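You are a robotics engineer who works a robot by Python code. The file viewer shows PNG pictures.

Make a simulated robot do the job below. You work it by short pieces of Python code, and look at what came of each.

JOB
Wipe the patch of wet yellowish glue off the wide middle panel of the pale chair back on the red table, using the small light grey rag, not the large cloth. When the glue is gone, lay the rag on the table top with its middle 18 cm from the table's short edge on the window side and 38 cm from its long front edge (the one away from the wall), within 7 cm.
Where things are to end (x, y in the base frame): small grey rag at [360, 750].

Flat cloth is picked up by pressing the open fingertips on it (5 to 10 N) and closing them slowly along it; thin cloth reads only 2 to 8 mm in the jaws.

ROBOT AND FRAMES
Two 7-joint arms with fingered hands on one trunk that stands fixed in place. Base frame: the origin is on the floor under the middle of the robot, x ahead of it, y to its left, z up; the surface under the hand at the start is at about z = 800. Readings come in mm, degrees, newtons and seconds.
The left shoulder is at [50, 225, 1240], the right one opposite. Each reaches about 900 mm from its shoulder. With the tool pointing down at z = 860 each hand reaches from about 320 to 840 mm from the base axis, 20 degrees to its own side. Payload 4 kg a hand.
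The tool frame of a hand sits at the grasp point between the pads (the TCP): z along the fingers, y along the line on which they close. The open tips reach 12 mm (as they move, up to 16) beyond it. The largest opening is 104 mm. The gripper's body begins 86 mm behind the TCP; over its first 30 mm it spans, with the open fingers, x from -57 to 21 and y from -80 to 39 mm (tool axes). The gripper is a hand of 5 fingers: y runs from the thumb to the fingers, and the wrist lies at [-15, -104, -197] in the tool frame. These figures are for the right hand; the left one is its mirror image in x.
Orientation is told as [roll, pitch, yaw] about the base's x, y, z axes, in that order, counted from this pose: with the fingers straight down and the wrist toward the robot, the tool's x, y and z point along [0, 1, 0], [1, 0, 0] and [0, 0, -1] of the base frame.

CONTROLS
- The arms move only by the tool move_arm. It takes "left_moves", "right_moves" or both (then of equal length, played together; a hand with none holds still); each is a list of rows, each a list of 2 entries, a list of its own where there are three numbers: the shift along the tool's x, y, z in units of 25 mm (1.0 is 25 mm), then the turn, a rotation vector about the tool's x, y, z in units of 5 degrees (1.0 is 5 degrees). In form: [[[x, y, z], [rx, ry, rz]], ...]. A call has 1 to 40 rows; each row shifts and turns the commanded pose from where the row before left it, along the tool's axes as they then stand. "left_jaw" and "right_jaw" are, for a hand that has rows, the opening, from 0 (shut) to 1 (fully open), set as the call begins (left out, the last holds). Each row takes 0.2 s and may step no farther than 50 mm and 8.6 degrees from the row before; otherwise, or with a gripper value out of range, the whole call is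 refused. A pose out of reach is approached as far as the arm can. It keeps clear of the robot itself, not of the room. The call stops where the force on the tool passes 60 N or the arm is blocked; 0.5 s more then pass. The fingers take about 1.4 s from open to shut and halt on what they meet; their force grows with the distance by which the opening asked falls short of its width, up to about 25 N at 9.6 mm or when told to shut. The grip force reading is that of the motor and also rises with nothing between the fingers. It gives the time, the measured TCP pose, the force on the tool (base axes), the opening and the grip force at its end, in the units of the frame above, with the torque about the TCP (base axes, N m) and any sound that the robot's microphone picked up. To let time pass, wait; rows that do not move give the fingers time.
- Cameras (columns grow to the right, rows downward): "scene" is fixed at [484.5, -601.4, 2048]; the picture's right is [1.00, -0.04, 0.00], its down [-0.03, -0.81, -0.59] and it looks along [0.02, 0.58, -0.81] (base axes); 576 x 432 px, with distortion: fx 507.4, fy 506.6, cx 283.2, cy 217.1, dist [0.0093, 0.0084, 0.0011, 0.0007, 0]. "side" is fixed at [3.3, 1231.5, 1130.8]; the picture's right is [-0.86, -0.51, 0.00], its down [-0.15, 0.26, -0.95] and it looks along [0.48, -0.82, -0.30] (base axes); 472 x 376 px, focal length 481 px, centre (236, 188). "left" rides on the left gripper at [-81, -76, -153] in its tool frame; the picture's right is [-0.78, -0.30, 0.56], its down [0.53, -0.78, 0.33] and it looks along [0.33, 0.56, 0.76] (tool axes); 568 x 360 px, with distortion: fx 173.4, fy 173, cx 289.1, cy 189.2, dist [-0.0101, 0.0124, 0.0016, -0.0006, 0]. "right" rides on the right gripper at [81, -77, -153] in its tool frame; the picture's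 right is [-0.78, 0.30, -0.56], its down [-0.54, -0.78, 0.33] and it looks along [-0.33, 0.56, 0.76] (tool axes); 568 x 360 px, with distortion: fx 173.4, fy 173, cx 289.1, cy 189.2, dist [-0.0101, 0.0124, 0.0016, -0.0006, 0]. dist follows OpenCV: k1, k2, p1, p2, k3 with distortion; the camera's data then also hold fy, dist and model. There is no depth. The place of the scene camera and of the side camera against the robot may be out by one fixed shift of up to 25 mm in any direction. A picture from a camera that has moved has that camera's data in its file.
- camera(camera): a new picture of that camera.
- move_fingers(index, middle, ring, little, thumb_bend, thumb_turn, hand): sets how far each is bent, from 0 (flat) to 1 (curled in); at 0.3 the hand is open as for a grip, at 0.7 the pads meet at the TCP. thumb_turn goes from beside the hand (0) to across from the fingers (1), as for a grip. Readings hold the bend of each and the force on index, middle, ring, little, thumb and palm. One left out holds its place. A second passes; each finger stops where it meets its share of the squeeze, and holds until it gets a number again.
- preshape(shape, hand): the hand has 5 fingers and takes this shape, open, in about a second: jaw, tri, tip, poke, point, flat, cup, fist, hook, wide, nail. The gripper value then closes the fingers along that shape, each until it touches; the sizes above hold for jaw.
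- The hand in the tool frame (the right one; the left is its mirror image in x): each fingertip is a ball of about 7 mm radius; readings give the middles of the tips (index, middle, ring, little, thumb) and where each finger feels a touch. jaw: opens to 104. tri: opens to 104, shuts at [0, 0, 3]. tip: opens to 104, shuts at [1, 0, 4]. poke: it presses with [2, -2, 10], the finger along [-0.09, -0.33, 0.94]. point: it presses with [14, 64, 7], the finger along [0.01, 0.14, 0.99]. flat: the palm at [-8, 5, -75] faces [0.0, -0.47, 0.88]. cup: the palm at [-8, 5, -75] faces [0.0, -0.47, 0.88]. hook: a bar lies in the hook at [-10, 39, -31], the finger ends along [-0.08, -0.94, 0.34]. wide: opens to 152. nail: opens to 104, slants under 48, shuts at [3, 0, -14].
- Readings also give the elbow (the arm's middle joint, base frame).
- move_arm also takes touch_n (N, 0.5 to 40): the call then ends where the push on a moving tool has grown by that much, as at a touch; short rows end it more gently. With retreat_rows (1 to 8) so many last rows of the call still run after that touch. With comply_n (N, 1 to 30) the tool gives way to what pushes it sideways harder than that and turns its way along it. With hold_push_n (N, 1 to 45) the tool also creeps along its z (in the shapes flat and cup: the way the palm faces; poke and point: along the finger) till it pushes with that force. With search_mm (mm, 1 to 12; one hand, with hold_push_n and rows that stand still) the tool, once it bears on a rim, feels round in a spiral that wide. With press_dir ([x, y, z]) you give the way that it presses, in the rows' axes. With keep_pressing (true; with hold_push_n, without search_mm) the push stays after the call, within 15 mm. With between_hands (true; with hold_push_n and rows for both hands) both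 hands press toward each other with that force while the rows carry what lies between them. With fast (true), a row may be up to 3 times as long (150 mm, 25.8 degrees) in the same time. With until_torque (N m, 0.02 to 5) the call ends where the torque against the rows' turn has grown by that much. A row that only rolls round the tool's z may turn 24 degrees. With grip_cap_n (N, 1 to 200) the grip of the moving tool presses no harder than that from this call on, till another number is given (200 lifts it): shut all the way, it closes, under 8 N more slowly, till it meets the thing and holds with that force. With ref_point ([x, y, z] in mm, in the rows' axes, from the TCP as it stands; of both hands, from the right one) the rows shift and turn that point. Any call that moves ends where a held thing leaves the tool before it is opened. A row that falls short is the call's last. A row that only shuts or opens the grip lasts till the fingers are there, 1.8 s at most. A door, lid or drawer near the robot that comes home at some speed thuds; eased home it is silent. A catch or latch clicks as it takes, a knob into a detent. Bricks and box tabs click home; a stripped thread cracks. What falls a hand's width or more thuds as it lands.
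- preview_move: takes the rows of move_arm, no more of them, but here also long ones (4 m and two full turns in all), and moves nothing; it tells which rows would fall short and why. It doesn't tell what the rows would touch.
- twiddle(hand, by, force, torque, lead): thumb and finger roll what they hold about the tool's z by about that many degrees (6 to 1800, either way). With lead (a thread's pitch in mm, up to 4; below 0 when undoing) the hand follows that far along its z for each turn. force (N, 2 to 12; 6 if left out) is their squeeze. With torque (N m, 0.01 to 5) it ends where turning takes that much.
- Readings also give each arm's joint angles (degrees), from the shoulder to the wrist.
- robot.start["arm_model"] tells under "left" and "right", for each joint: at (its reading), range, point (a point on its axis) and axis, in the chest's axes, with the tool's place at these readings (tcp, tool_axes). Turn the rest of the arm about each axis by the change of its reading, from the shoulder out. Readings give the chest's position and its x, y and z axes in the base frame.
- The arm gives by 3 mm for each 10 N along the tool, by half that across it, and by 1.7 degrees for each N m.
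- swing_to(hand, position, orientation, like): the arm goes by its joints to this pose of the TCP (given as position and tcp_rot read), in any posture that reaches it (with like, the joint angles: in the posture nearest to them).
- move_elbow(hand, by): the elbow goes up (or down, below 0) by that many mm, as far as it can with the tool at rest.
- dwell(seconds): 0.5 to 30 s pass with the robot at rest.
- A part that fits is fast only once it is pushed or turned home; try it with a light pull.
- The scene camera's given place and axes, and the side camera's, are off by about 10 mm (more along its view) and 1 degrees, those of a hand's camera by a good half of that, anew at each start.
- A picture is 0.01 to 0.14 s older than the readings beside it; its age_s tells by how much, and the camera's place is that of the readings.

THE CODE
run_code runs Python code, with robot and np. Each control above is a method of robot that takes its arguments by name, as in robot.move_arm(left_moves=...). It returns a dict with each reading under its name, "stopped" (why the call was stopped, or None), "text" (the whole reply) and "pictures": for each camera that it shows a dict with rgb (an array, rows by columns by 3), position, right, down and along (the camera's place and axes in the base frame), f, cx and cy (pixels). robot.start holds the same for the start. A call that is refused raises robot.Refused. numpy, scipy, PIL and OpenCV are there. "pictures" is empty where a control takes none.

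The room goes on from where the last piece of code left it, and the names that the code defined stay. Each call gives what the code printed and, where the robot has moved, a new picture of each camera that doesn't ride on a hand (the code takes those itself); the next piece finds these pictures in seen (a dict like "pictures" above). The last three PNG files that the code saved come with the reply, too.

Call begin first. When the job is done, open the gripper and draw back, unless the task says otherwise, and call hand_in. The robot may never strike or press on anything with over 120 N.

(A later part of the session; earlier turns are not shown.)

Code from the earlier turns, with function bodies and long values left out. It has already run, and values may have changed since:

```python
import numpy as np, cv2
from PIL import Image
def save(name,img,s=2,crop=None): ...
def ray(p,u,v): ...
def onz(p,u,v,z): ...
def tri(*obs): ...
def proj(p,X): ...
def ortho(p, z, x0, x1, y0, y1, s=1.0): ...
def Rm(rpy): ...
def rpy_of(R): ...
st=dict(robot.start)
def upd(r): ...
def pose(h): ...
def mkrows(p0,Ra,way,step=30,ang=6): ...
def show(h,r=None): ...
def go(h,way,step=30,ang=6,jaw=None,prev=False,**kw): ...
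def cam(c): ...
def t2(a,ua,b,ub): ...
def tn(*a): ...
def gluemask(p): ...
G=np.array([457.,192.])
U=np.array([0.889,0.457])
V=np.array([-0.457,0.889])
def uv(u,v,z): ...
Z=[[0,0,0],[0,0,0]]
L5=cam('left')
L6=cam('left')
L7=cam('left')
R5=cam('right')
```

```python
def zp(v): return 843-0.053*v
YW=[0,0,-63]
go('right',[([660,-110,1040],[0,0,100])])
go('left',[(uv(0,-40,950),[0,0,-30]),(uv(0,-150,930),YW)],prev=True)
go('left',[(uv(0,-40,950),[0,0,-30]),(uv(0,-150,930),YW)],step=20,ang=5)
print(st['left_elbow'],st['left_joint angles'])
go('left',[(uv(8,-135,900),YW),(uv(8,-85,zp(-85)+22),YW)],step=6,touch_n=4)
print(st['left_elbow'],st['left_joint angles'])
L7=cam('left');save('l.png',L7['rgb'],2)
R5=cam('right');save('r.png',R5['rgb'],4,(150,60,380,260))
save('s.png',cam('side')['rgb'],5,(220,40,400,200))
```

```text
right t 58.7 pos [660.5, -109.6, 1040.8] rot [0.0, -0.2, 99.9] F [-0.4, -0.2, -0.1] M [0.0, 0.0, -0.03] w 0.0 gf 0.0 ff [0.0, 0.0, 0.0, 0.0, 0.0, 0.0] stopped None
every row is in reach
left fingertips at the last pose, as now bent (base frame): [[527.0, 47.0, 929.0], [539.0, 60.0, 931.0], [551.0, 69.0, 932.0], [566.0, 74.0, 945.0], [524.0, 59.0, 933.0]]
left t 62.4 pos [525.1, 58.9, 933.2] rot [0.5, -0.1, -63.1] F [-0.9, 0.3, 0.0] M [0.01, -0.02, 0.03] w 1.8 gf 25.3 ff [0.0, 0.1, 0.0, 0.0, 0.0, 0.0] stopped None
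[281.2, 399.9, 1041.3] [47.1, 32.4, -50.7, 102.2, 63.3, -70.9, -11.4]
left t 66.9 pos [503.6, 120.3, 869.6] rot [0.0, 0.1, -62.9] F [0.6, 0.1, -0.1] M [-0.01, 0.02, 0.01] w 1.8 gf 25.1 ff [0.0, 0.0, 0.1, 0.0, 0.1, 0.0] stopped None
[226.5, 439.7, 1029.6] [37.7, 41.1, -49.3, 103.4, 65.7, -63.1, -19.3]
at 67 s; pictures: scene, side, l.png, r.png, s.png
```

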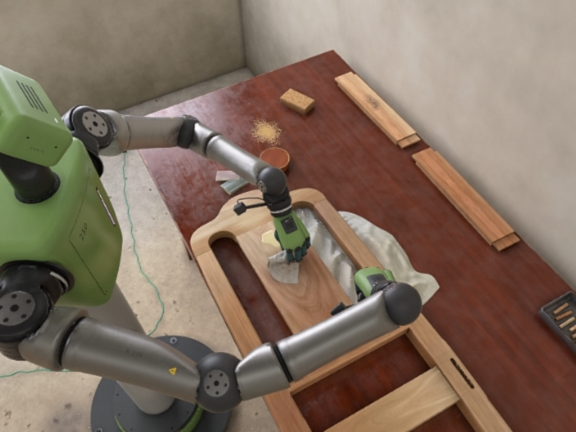

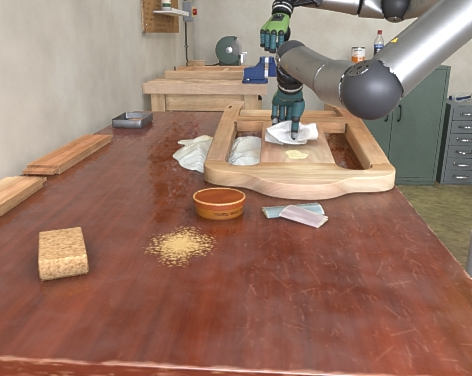

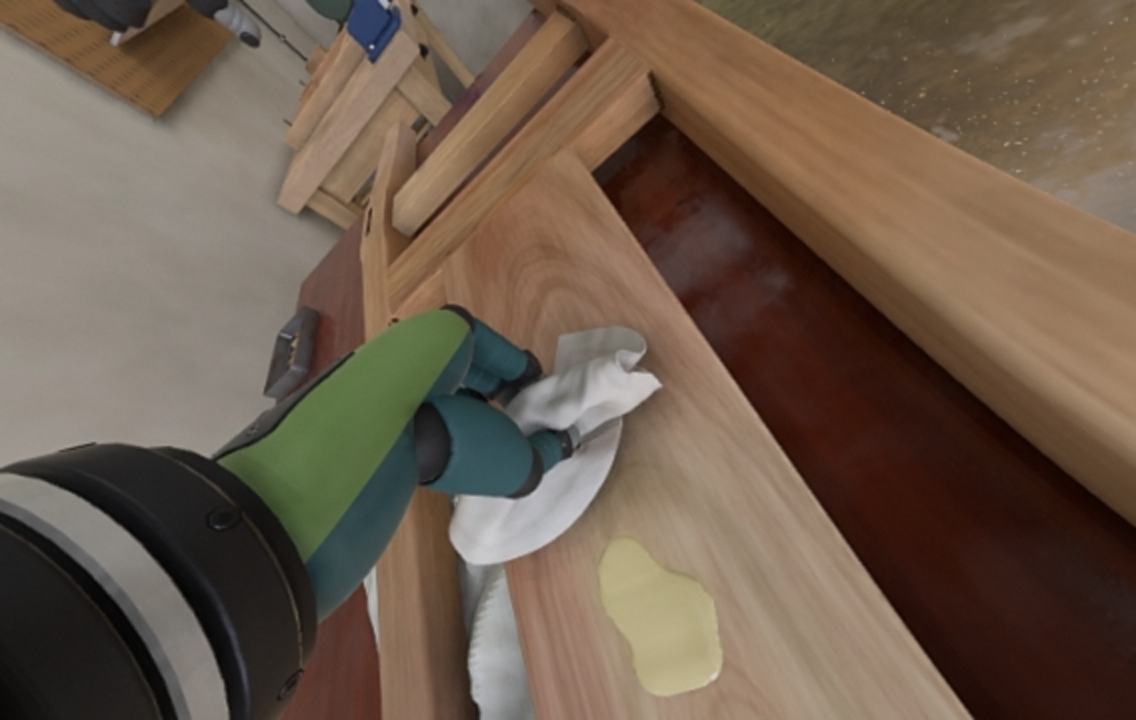

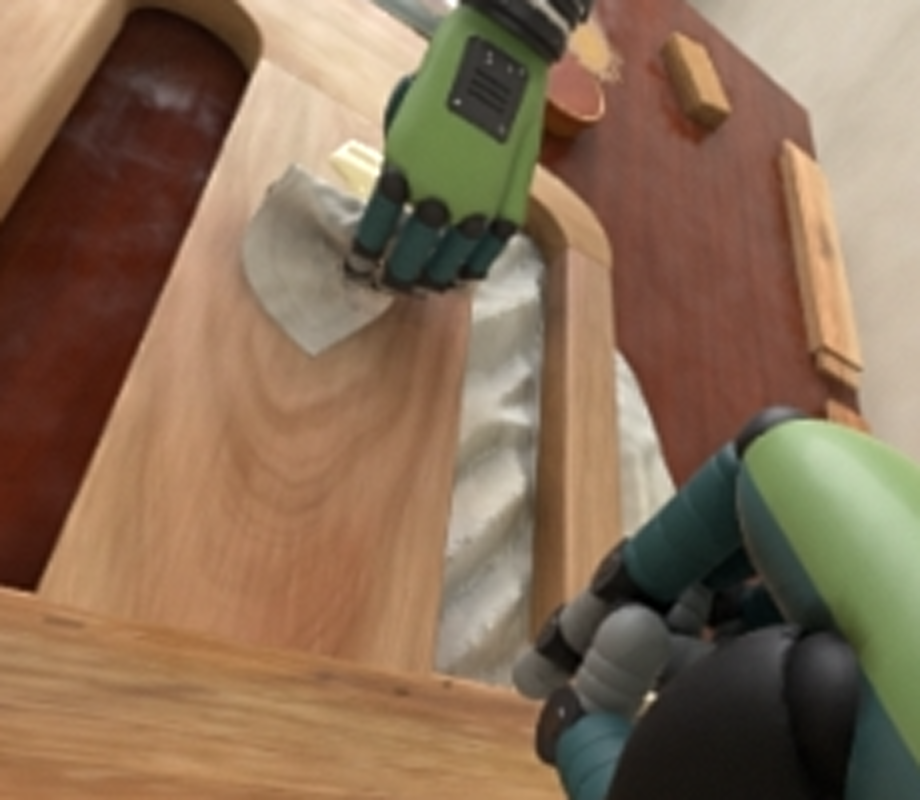

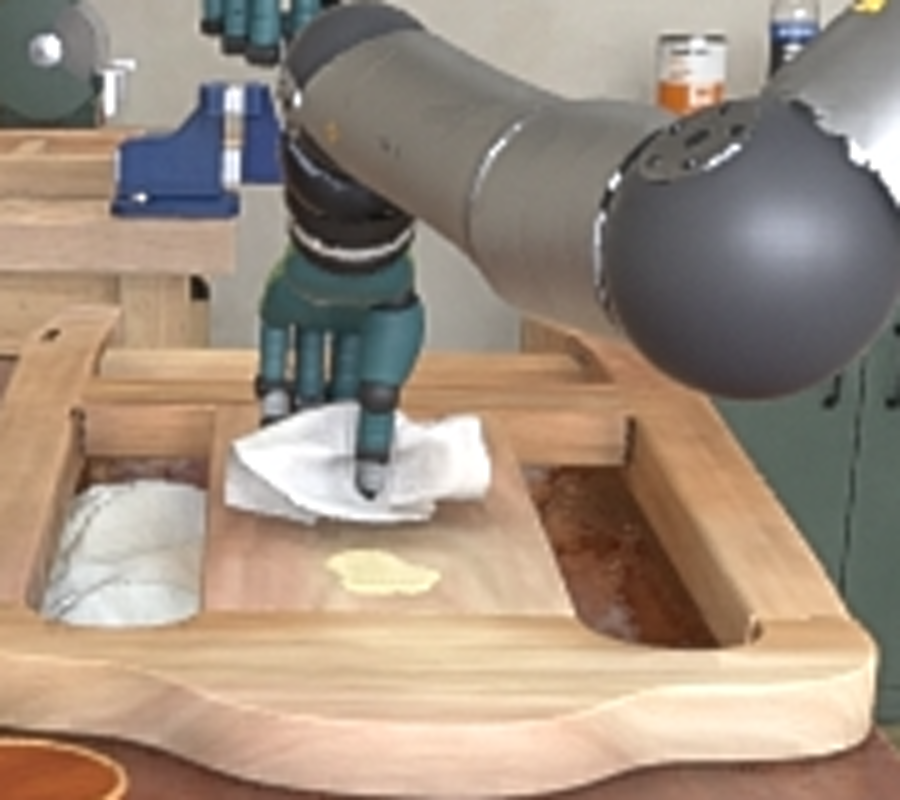

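```python
Image.fromarray(ortho(L7,843,370,560,100,300,3)).save('o1.png')
go('left',[(uv(-5,-70,zp(-70)+17),YW)],step=4,touch_n=4)
go('left',[(uv(-5,-68,zp(-70)+4),YW)],step=2,touch_n=4)
upd(robot.move_arm(left_moves=[Z]*4,hold_push_n=6));show('left')
p,_=pose('left')
go('left',[(uv(-5,42,p[2]-0.053*110),YW)],step=7,hold_push_n=6)
print(st['left_fingertips'])
L8=cam('left');save('l.png',L8['rgb'],2)
R5=cam('right');save('r.png',R5['rgb'],4,(150,60,380,260))
```

```text
left t 68.5 pos [484.0, 127.6, 862.9] rot [0.1, 0.1, -62.9] F [-0.3, -0.7, 0.3] M [-0.02, -0.01, 0.03] w 1.8 gf 24.7 ff [0.1, 0.0, 0.0, 0.1, 0.0, 0.0] stopped None
left t 69.8 pos [484.9, 128.7, 862.2] rot [0.1, 0.1, -62.9] F [-0.5, -0.2, 1.1] M [-0.04, -0.01, 0.02] w 1.8 gf 24.9 ff [0.0, 0.1, 0.1, 0.1, 0.0, 0.0] stopped stopped in row 4 (left hand): the force on the tool changed by as much as was asked; the commanded pose now lies on the row's line, as far along as the tool got
left t 70.8 pos [485.2, 128.3, 861.9] rot [0.2, -0.1, -62.9] F [-0.3, 1.6, 5.1] M [-0.09, -0.01, 0.01] w 1.8 gf 24.8 ff [0.1, 0.1, 0.0, 0.0, 0.0, 0.0] stopped None
left t 74.4 pos [433.6, 227.2, 855.1] rot [-0.3, -0.2, -63.0] F [0.0, -1.4, 3.6] M [-0.07, 0.01, 0.0] w 1.8 gf 24.8 ff [0.0, 0.0, 0.1, 0.0, 0.0, 0.0] stopped None
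[[-4.6, 12.0, 4.1], [10.9, 3.8, 2.5], [27.5, 3.3, 1.1], [42.8, 4.9, -12.3], [-0.7, 0.2, -0.4]]
at 75 s; pictures: scene, side, o1.png, l.png, r.png
```

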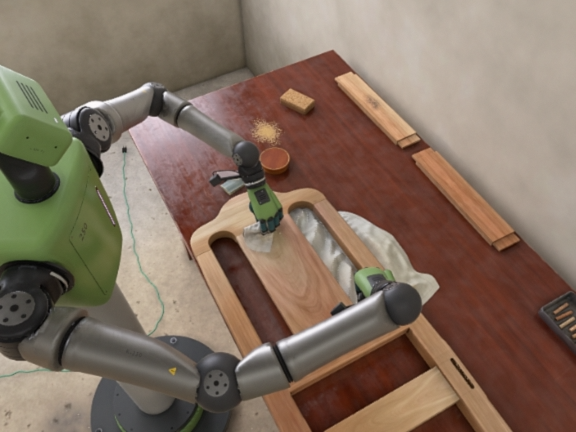

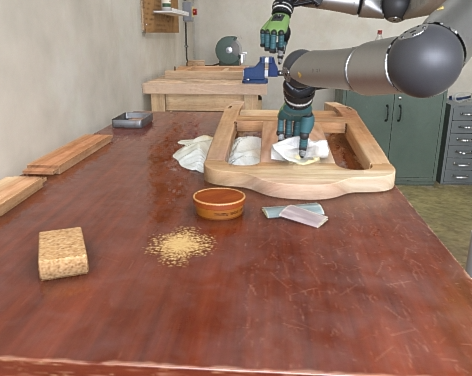

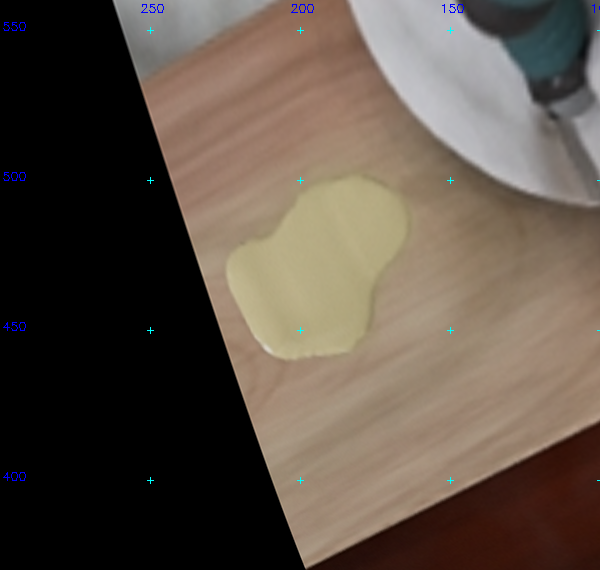

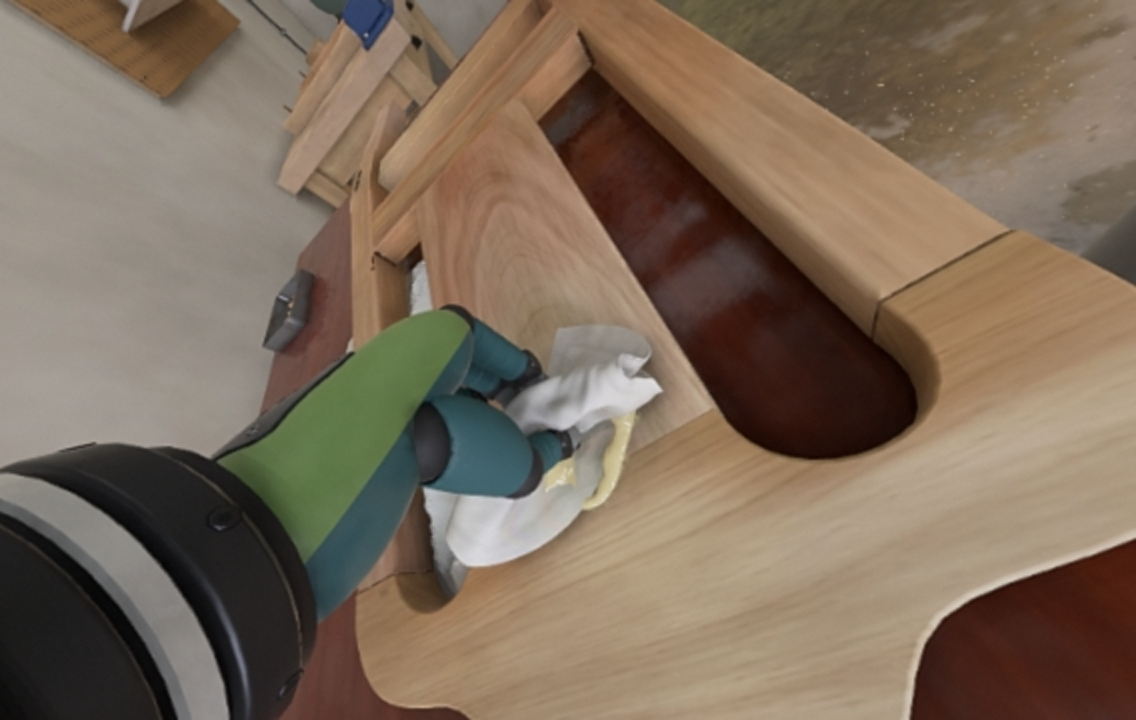

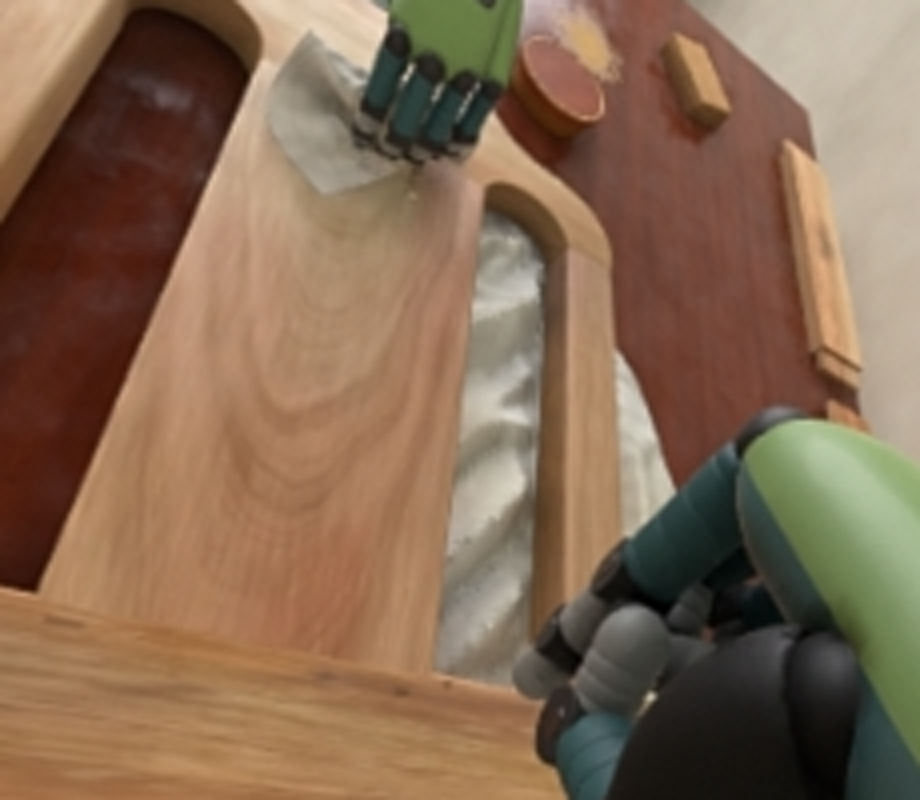

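```python
p,_=pose('left')
go('left',[([p[0],p[1],925],YW)],step=12)
La=cam('left')
go('left',[(uv(0,-60,935),YW)],step=20)
Lb=cam('left');save('l.png',Lb['rgb'],2)
save('la.png',La['rgb'],4,(200,140,420,360))
Image.fromarray(ortho(Lb,842,350,560,100,320,4)).save('o1.png')
```

```text
left t 76.9 pos [433.9, 226.6, 920.2] rot [-0.1, 0.5, -63.4] F [-1.5, -1.2, 0.0] M [0.01, 0.05, 0.0] w 1.8 gf 25.2 ff [0.0, 0.1, 0.0, 0.1, 0.0, 0.0] stopped None
left t 78.9 pos [483.1, 138.3, 937.4] rot [0.0, 0.0, -62.9] F [-0.3, -0.5, 0.0] M [-0.02, 0.02, 0.02] w 1.8 gf 24.5 ff [0.0, 0.0, 0.0, 0.0, 0.1, 0.1] stopped None
at 79 s; pictures: scene, side, l.png, la.png, o1.png
```

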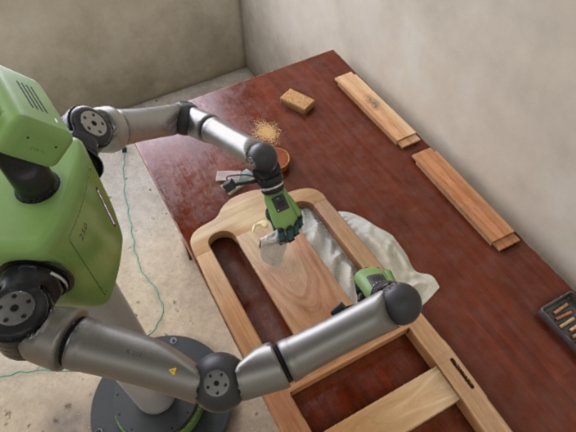

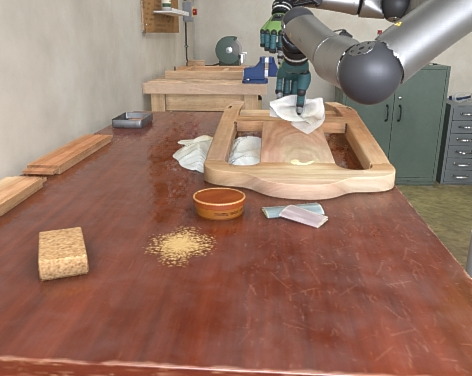

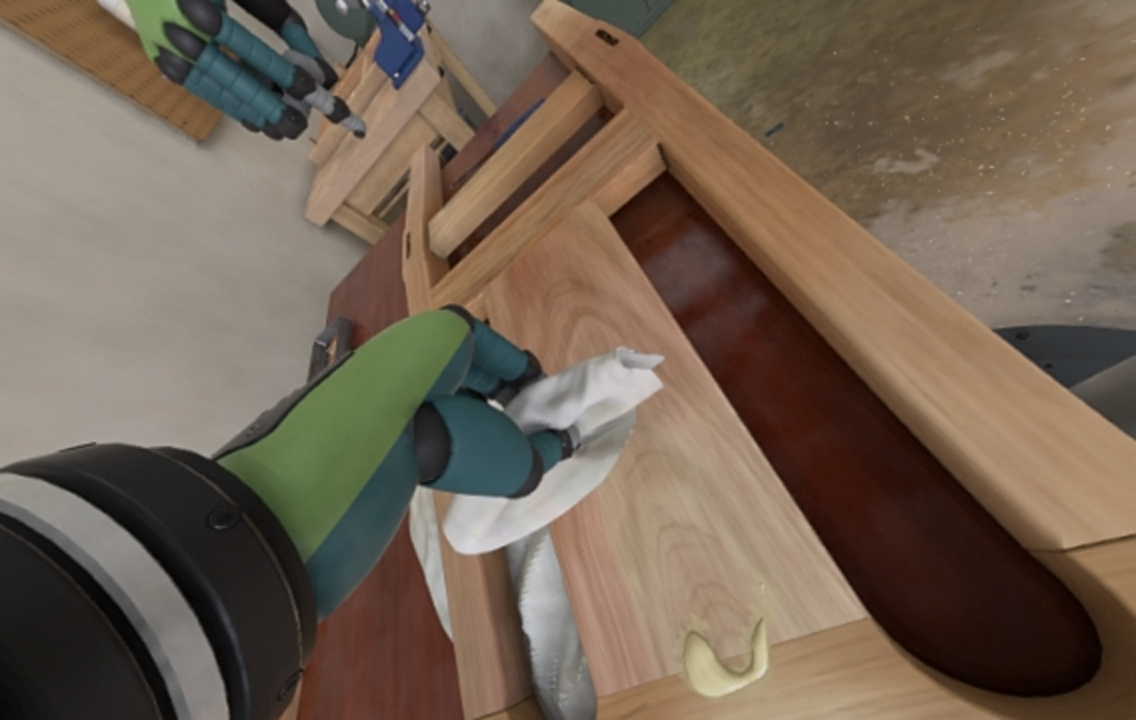

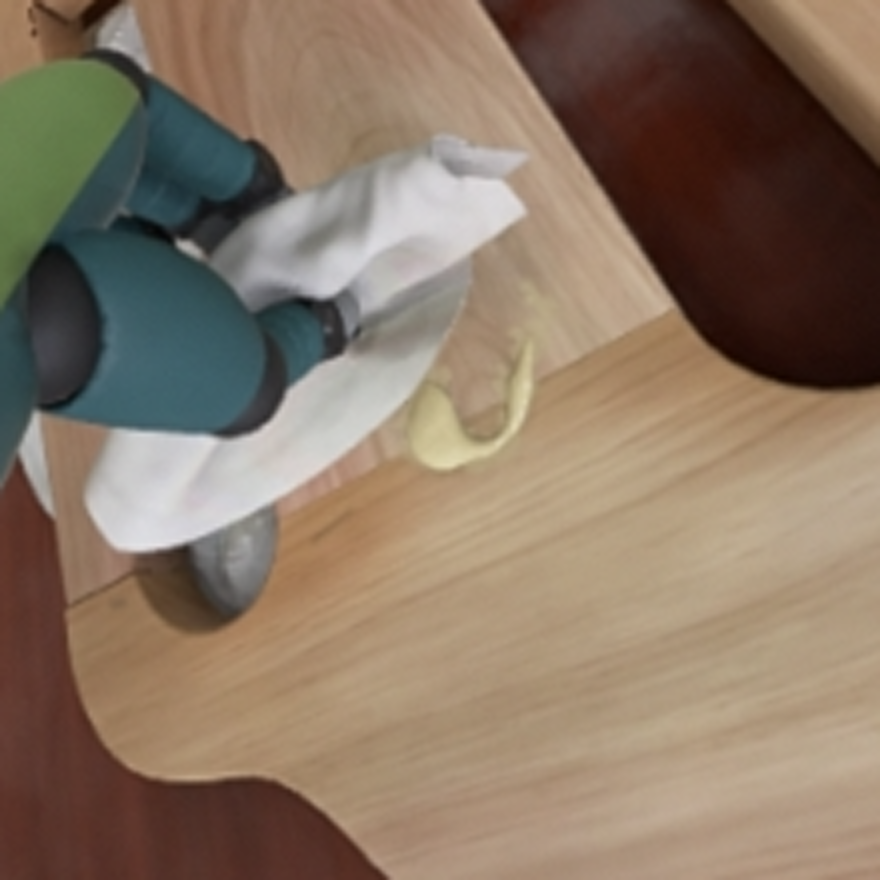

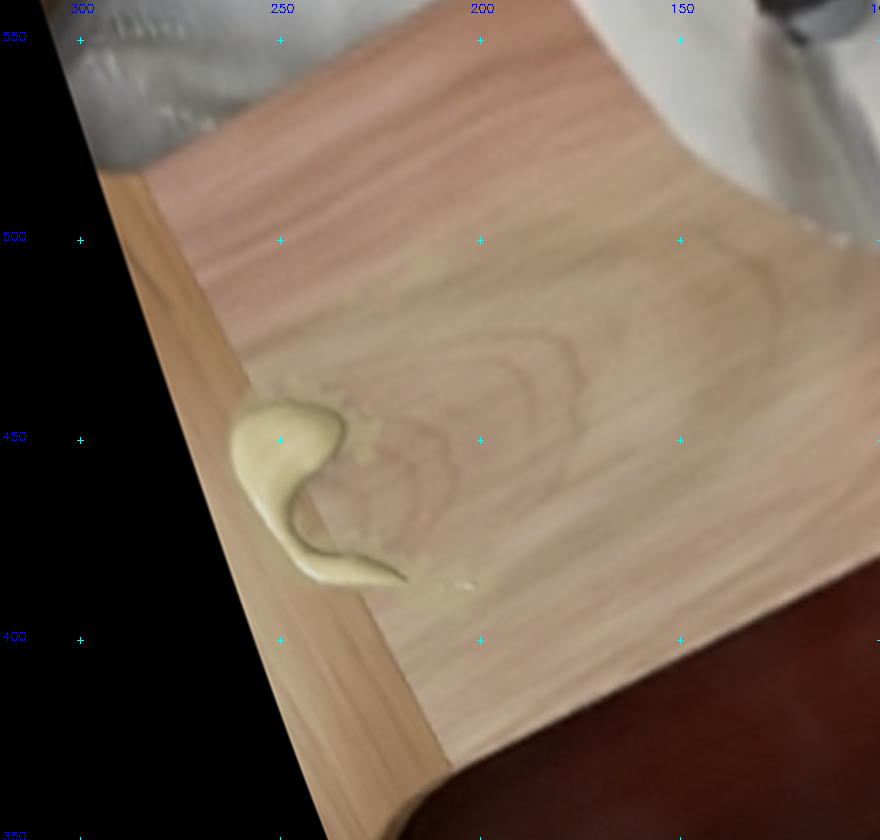

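```python
def land(u,v,F=6,yw=YW,dirv=(0,1)):
    du,dv=dirv
    go('left',[(uv(u-45*du,v-45*dv,915),yw)],step=20,ang=5)
    go('left',[(uv(u-35*du,v-35*dv,zp(v)+50),yw),(uv(u,v,zp(v)+18),yw)],step=6,touch_n=4)
    go('left',[(uv(u,v,zp(v)+4),yw)],step=2,touch_n=4)
    upd(robot.move_arm(left_moves=[Z]*4,hold_push_n=F));show('left')
def cur_uv():
    p,_=pose('left');d=p[:2]-G;return d@U,d@V,p[2]
def stroke(pts,F=6,step=6,yw=YW):
    u0,v0,z0=cur_uv()
    return go('left',[(uv(u,v,z0-0.053*(v-v0)),yw) for u,v in pts],step=step,hold_push_n=F)
def lift(yw=YW,z=925):
    p,_=pose('left');go('left',[([p[0],p[1],z],yw)],step=12)
land(-12,108)
La=cam('left');save('la.png',La['rgb'],4,(200,140,420,360))
stroke([(-12,-25)],F=7,step=4)
Lb=cam('left');save('l.png',Lb['rgb'],4,(200,140,420,360))
R5=cam('right');save('r.png',R5['rgb'],4,(150,60,380,260))
```

```text
left t 81.0 pos [418.0, 243.4, 913.2] rot [0.1, -0.1, -62.9] F [0.1, -0.9, -0.7] M [0.03, -0.02, -0.01] w 1.8 gf 24.6 ff [0.0, 0.0, 0.0, 0.1, 0.1, 0.1] stopped None
left t 84.8 pos [397.6, 283.2, 856.5] rot [0.0, -0.1, -62.9] F [-0.3, -0.9, -0.4] M [-0.01, -0.02, 0.0] w 1.8 gf 25.1 ff [0.0, 0.0, 0.0, 0.0, 0.0, 0.0] stopped None
left t 86.7 pos [396.9, 282.1, 851.0] rot [0.0, -0.1, -62.9] F [0.0, 0.0, 1.5] M [0.01, 0.01, 0.0] w 1.8 gf 24.8 ff [0.1, 0.1, 0.0, 0.1, 0.1, 0.1] stopped stopped in row 5 (left hand): the force on the tool changed by as much as was asked; the commanded pose now lies on the row's line, as far along as the tool got
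left t 88.0 pos [396.9, 281.9, 850.7] rot [0.1, -0.3, -62.7] F [-0.4, 0.4, 6.2] M [-0.03, 0.0, 0.0] w 1.8 gf 24.7 ff [0.1, 0.1, 0.0, 0.1, 0.0, 0.1] stopped None
left t 96.3 pos [455.8, 163.6, 857.7] rot [0.0, 0.0, -63.3] F [-1.6, 2.4, 7.5] M [-0.07, 0.0, -0.03] w 1.8 gf 24.7 ff [1.0, 0.1, 0.0, 0.1, 0.0, 0.0] stopped None
at 98 s; pictures: scene, side, la.png, l.png, r.png
```

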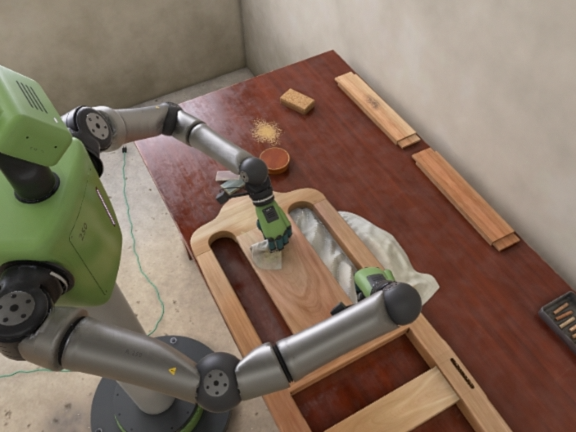

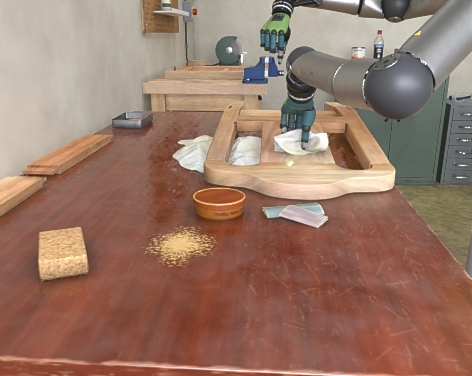

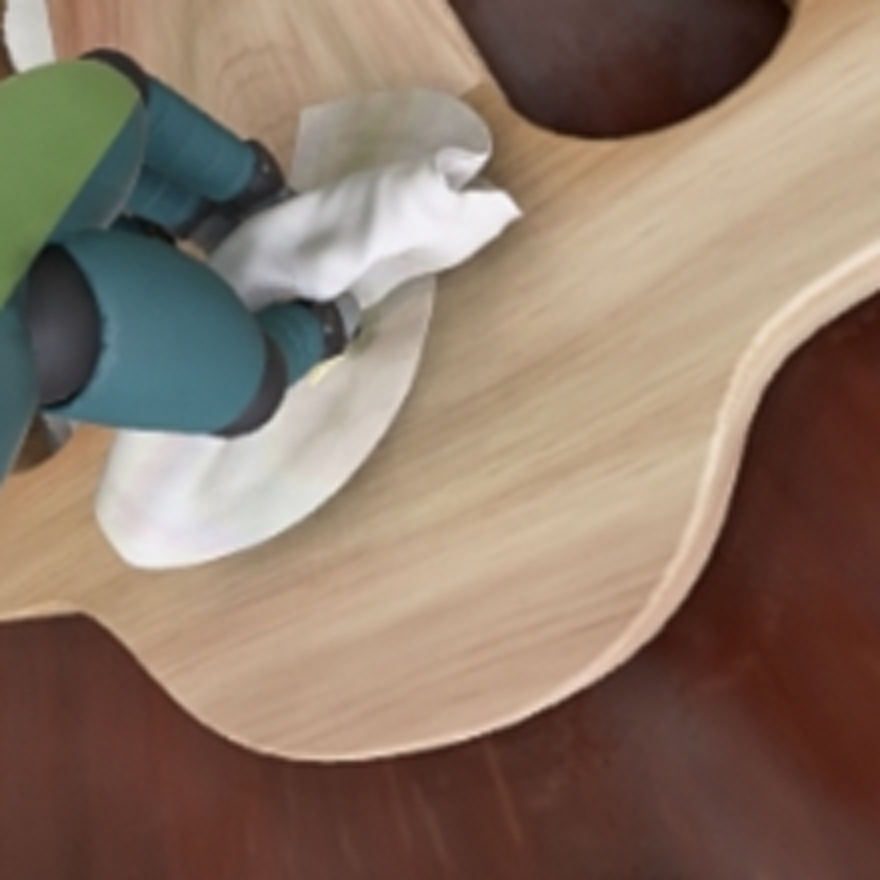

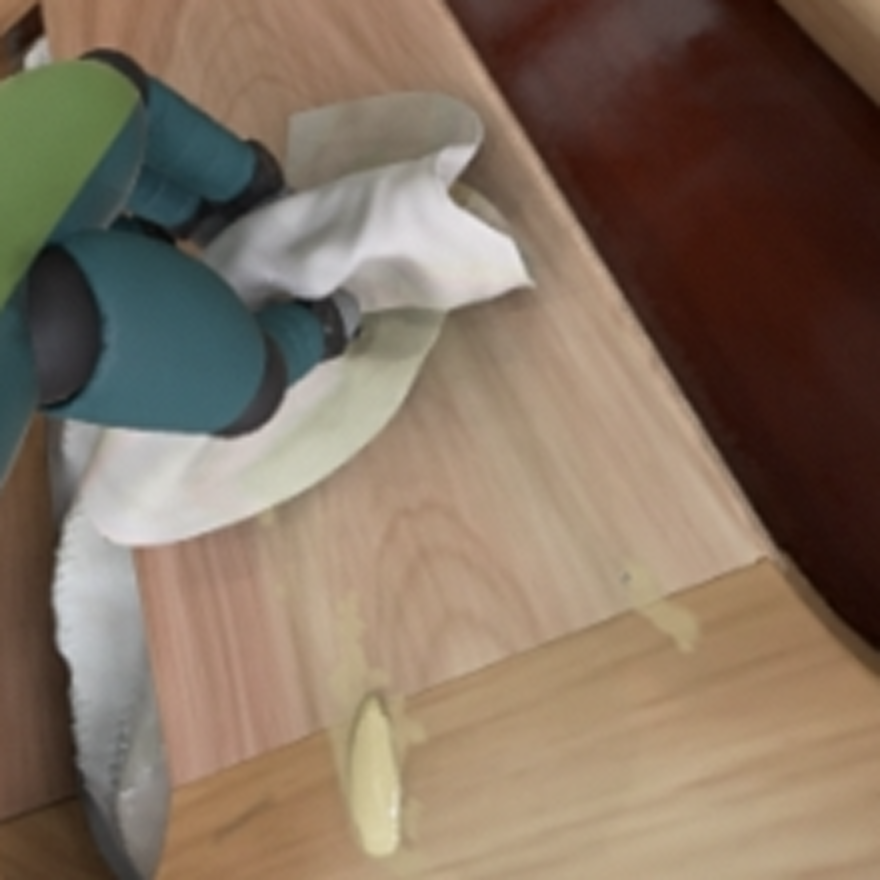

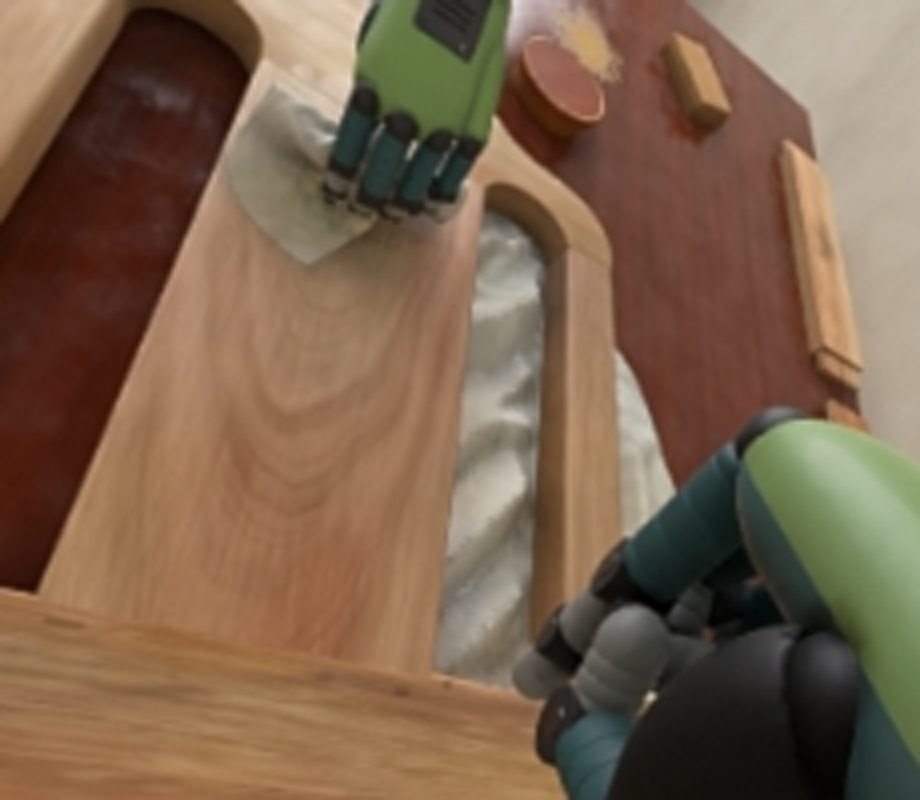

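```python
def sample(p,pts):
    Q=pts-p['position'];c=np.stack([Q@p['right'],Q@p['down'],Q@p['along']],-1)
    x=c[...,0]/c[...,2];y=c[...,1]/c[...,2];k=np.array(p.get('dist',np.zeros(5)),float);r2=x*x+y*y
    f=1+k[0]*r2+k[1]*r2*r2
    xd=x*f+2*k[2]*x*y+k[3]*(r2+2*x*x);yd=y*f+k[2]*(r2+2*y*y)+2*k[3]*x*y
    u=(xd*p['f']+p['cx']);v=(yd*p.get('fy',p['f'])+p['cy']);u[c[...,2]<1]=-10
    return cv2.remap(p['rgb'],u.astype(np.float32),v.astype(np.float32),cv2.INTER_CUBIC)
def pmap(p,u0=-100,u1=110,v0=-110,v1=160,s=3.5,grid=True):
    us=np.arange(u0,u1,1/s);vs=np.arange(v1,v0,-1/s)
    Vv,Uu=np.meshgrid(vs,us,indexing='ij')
    pts=np.stack([G[0]+Uu*U[0]+Vv*V[0],G[1]+Uu*U[1]+Vv*V[1],zp(Vv)],-1)
    im=sample(p,pts).copy()
    if grid:
        for a in range(-100,u1,20):
            x=int((a-u0)*s);cv2.line(im,(x,0),(x,8),(0,0,255),1);cv2.putText(im,str(a),(x-10,20),cv2.FONT_HERSHEY_SIMPLEX,0.4,(0,0,255),1)
        for b in range(-200,v1,20):
            y=int((v1-b)*s);cv2.line(im,(0,y),(8,y),(0,0,255),1);cv2.putText(im,str(b),(10,y+4),cv2.FONT_HERSHEY_SIMPLEX,0.4,(0,0,255),1)
    return im
lift()
go('left',[(uv(10,-10,950),YW)],step=20)
Lc=cam('left');save('l.png',Lc['rgb'],2)
Image.fromarray(np.hstack([pmap(Lb),pmap(Lc)])).save('o1.png')
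R5=cam('right');save('r.png',R5['rgb'],4,(150,40,380,260))
```

```text
left t 99.7 pos [455.5, 161.7, 922.5] rot [0.0, 0.1, -63.3] F [-0.3, 0.5, -0.3] M [-0.01, 0.01, 0.0] w 1.8 gf 24.9 ff [0.0, 0.0, 0.1, 0.0, 0.0, 0.1] stopped None
left t 100.9 pos [469.7, 188.0, 947.7] rot [0.0, 0.1, -62.6] F [0.1, -0.6, -0.6] M [0.03, -0.01, -0.01] w 1.8 gf 25.6 ff [0.1, 0.0, 0.0, 0.0, 0.1, 0.0] stopped None
at 101 s; pictures: scene, side, l.png, o1.png, r.png
```

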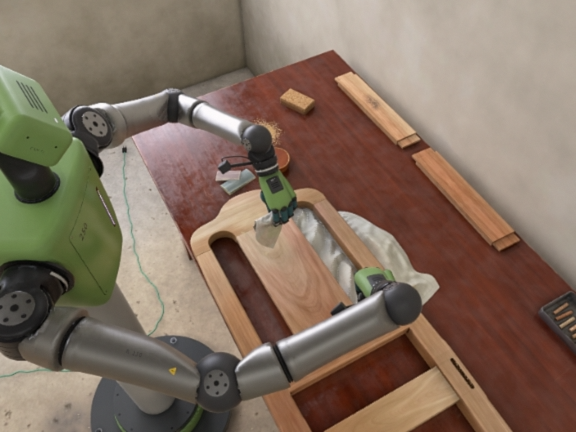

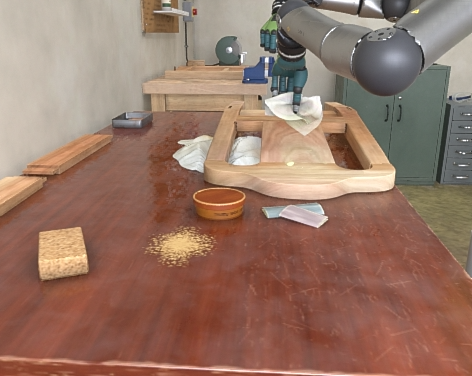

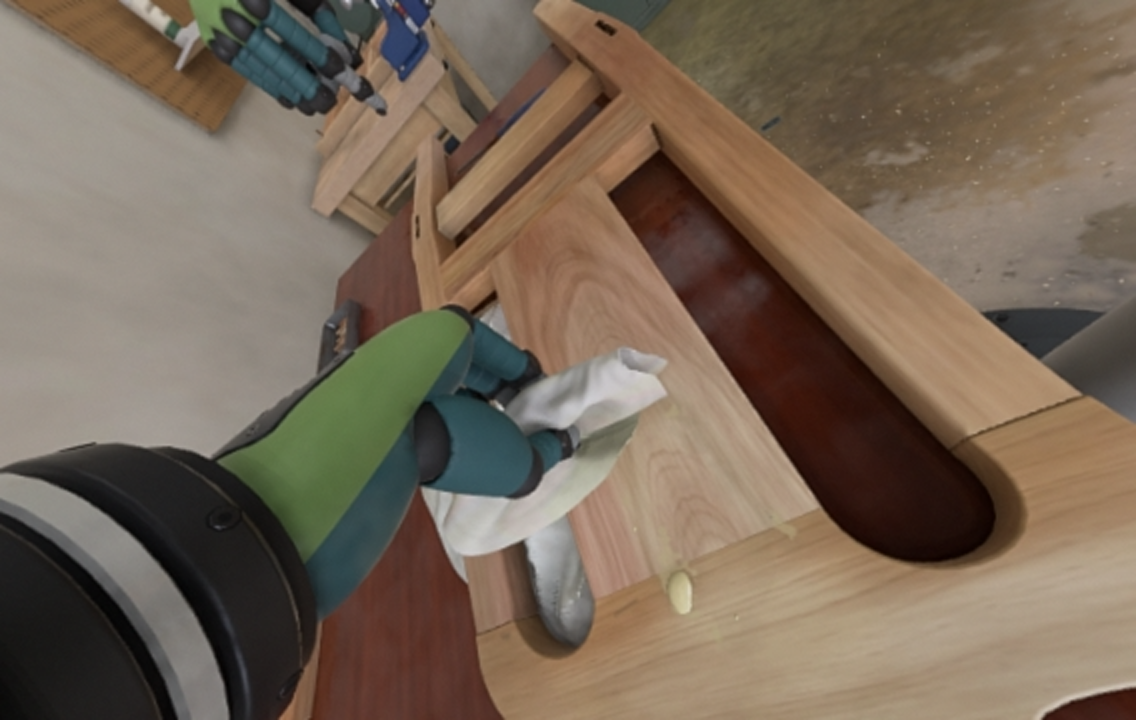

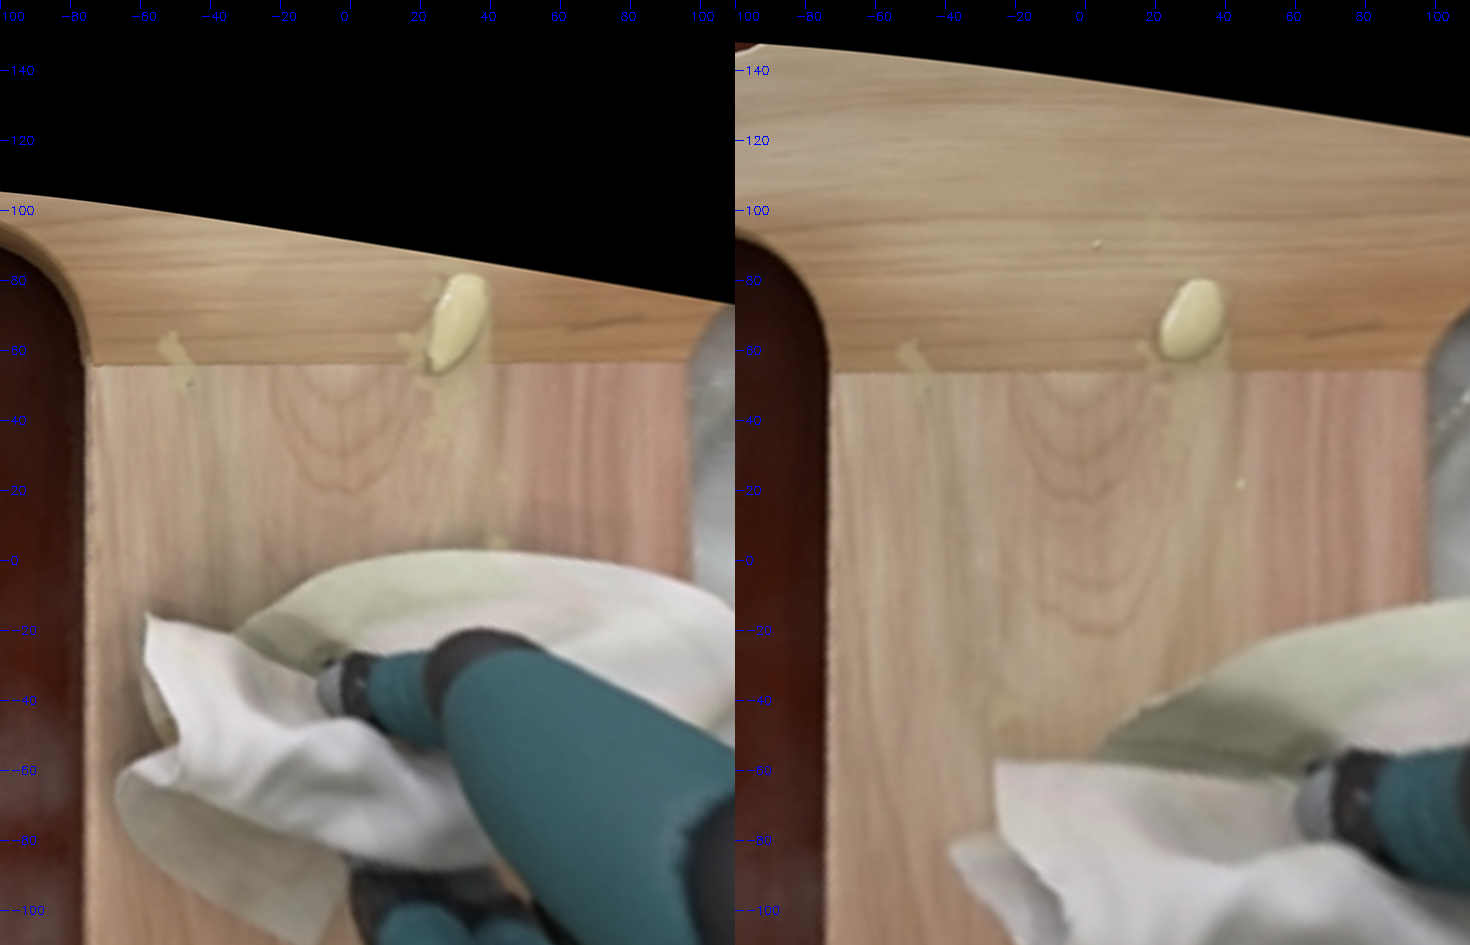

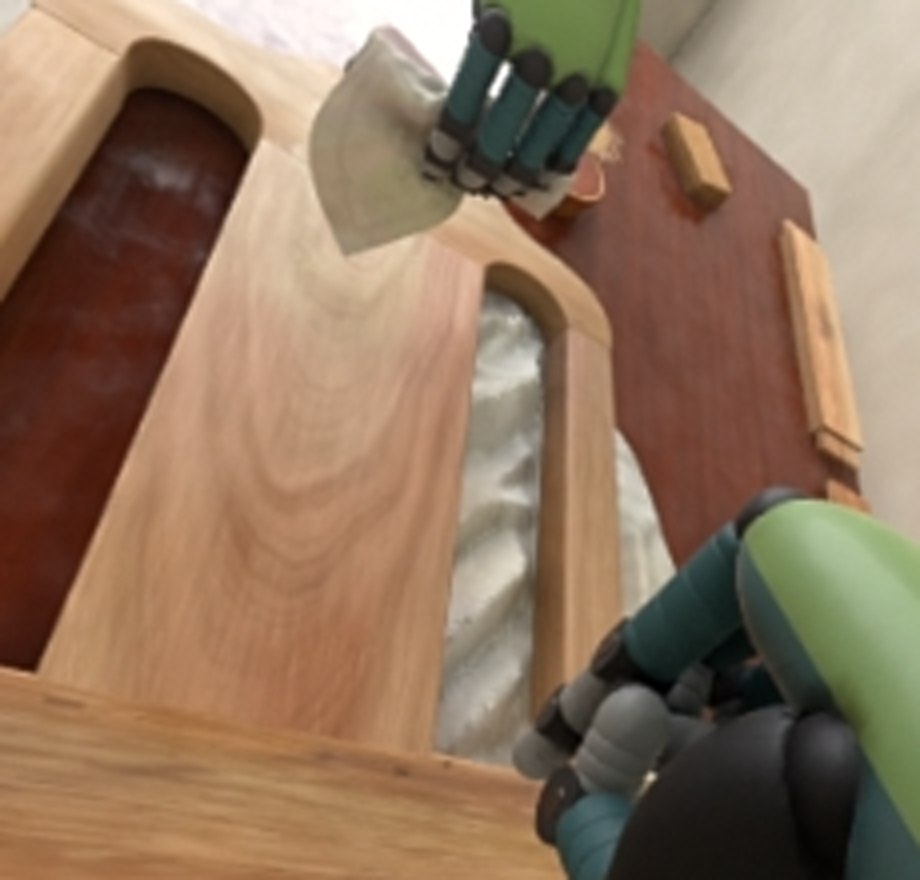

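```python
land(22,125)
stroke([(22,10)],F=8,step=3)
stroke([(18,-50)],F=8,step=4)
Lb=cam('left')
lift()
go('left',[(uv(30,-10,950),YW)],step=20)
Lc=cam('left');save('l.png',Lc['rgb'],2)
Image.fromarray(np.hstack([pmap(Lb),pmap(Lc)])).save('o1.png')
```

```text
left t 102.6 pos [438.9, 274.0, 916.2] rot [0.1, 0.0, -63.2] F [-0.1, 0.7, 0.1] M [0.0, 0.01, 0.0] w 1.8 gf 24.8 ff [0.0, 0.1, 0.0, 0.0, 0.0, 0.0] stopped None
left t 106.5 pos [421.8, 312.9, 857.0] rot [0.2, 0.0, -63.2] F [0.1, -0.3, -0.5] M [0.0, -0.01, -0.02] w 1.8 gf 24.9 ff [0.0, 0.1, 0.1, 0.1, 0.0, 0.0] stopped None
left t 108.5 pos [423.0, 313.9, 850.3] rot [-0.4, 0.3, -63.0] F [0.1, -0.1, 0.9] M [-0.03, 0.01, 0.04] w 1.8 gf 25.3 ff [0.0, 0.0, 0.0, 0.0, 0.0, 0.1] stopped stopped in row 6 (left hand): the force on the tool changed by as much as was asked; the commanded pose now lies on the row's line, as far along as the tool got
left t 109.8 pos [423.4, 313.8, 850.1] rot [-0.3, 0.1, -63.2] F [-1.1, 0.3, 5.9] M [-0.04, 0.03, -0.01] w 1.8 gf 24.8 ff [0.0, 0.1, 0.0, 0.0, 0.0, 0.0] stopped None
left t 118.2 pos [470.0, 212.3, 856.0] rot [0.2, 0.1, -62.6] F [-2.0, 4.0, 8.4] M [-0.07, 0.01, -0.01] w 1.8 gf 25.3 ff [0.8, 0.0, 0.0, 0.0, 0.1, 0.0] stopped None
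left t 122.2 pos [497.4, 155.7, 859.5] rot [0.2, 0.0, -62.6] F [-1.8, 4.8, 9.0] M [-0.09, -0.01, -0.01] w 1.8 gf 25.1 ff [0.8, 0.1, 0.0, 0.1, 0.1, 0.0] stopped None
left t 124.5 pos [493.9, 155.0, 921.7] rot [0.1, 0.1, -63.2] F [0.3, -0.3, -0.4] M [-0.01, -0.01, 0.0] w 1.5 gf 24.6 ff [0.0, 0.0, 0.1, 0.1, 0.1, 0.0] stopped None
left t 125.9 pos [489.7, 197.6, 951.6] rot [-0.2, -0.3, -63.3] F [0.8, 0.4, 0.9] M [0.01, -0.01, 0.0] w 1.5 gf 24.2 ff [0.0, 0.0, 0.0, 0.0, 0.1, 0.1] stopped None
at 126 s; pictures: scene, side, l.png, o1.png
```

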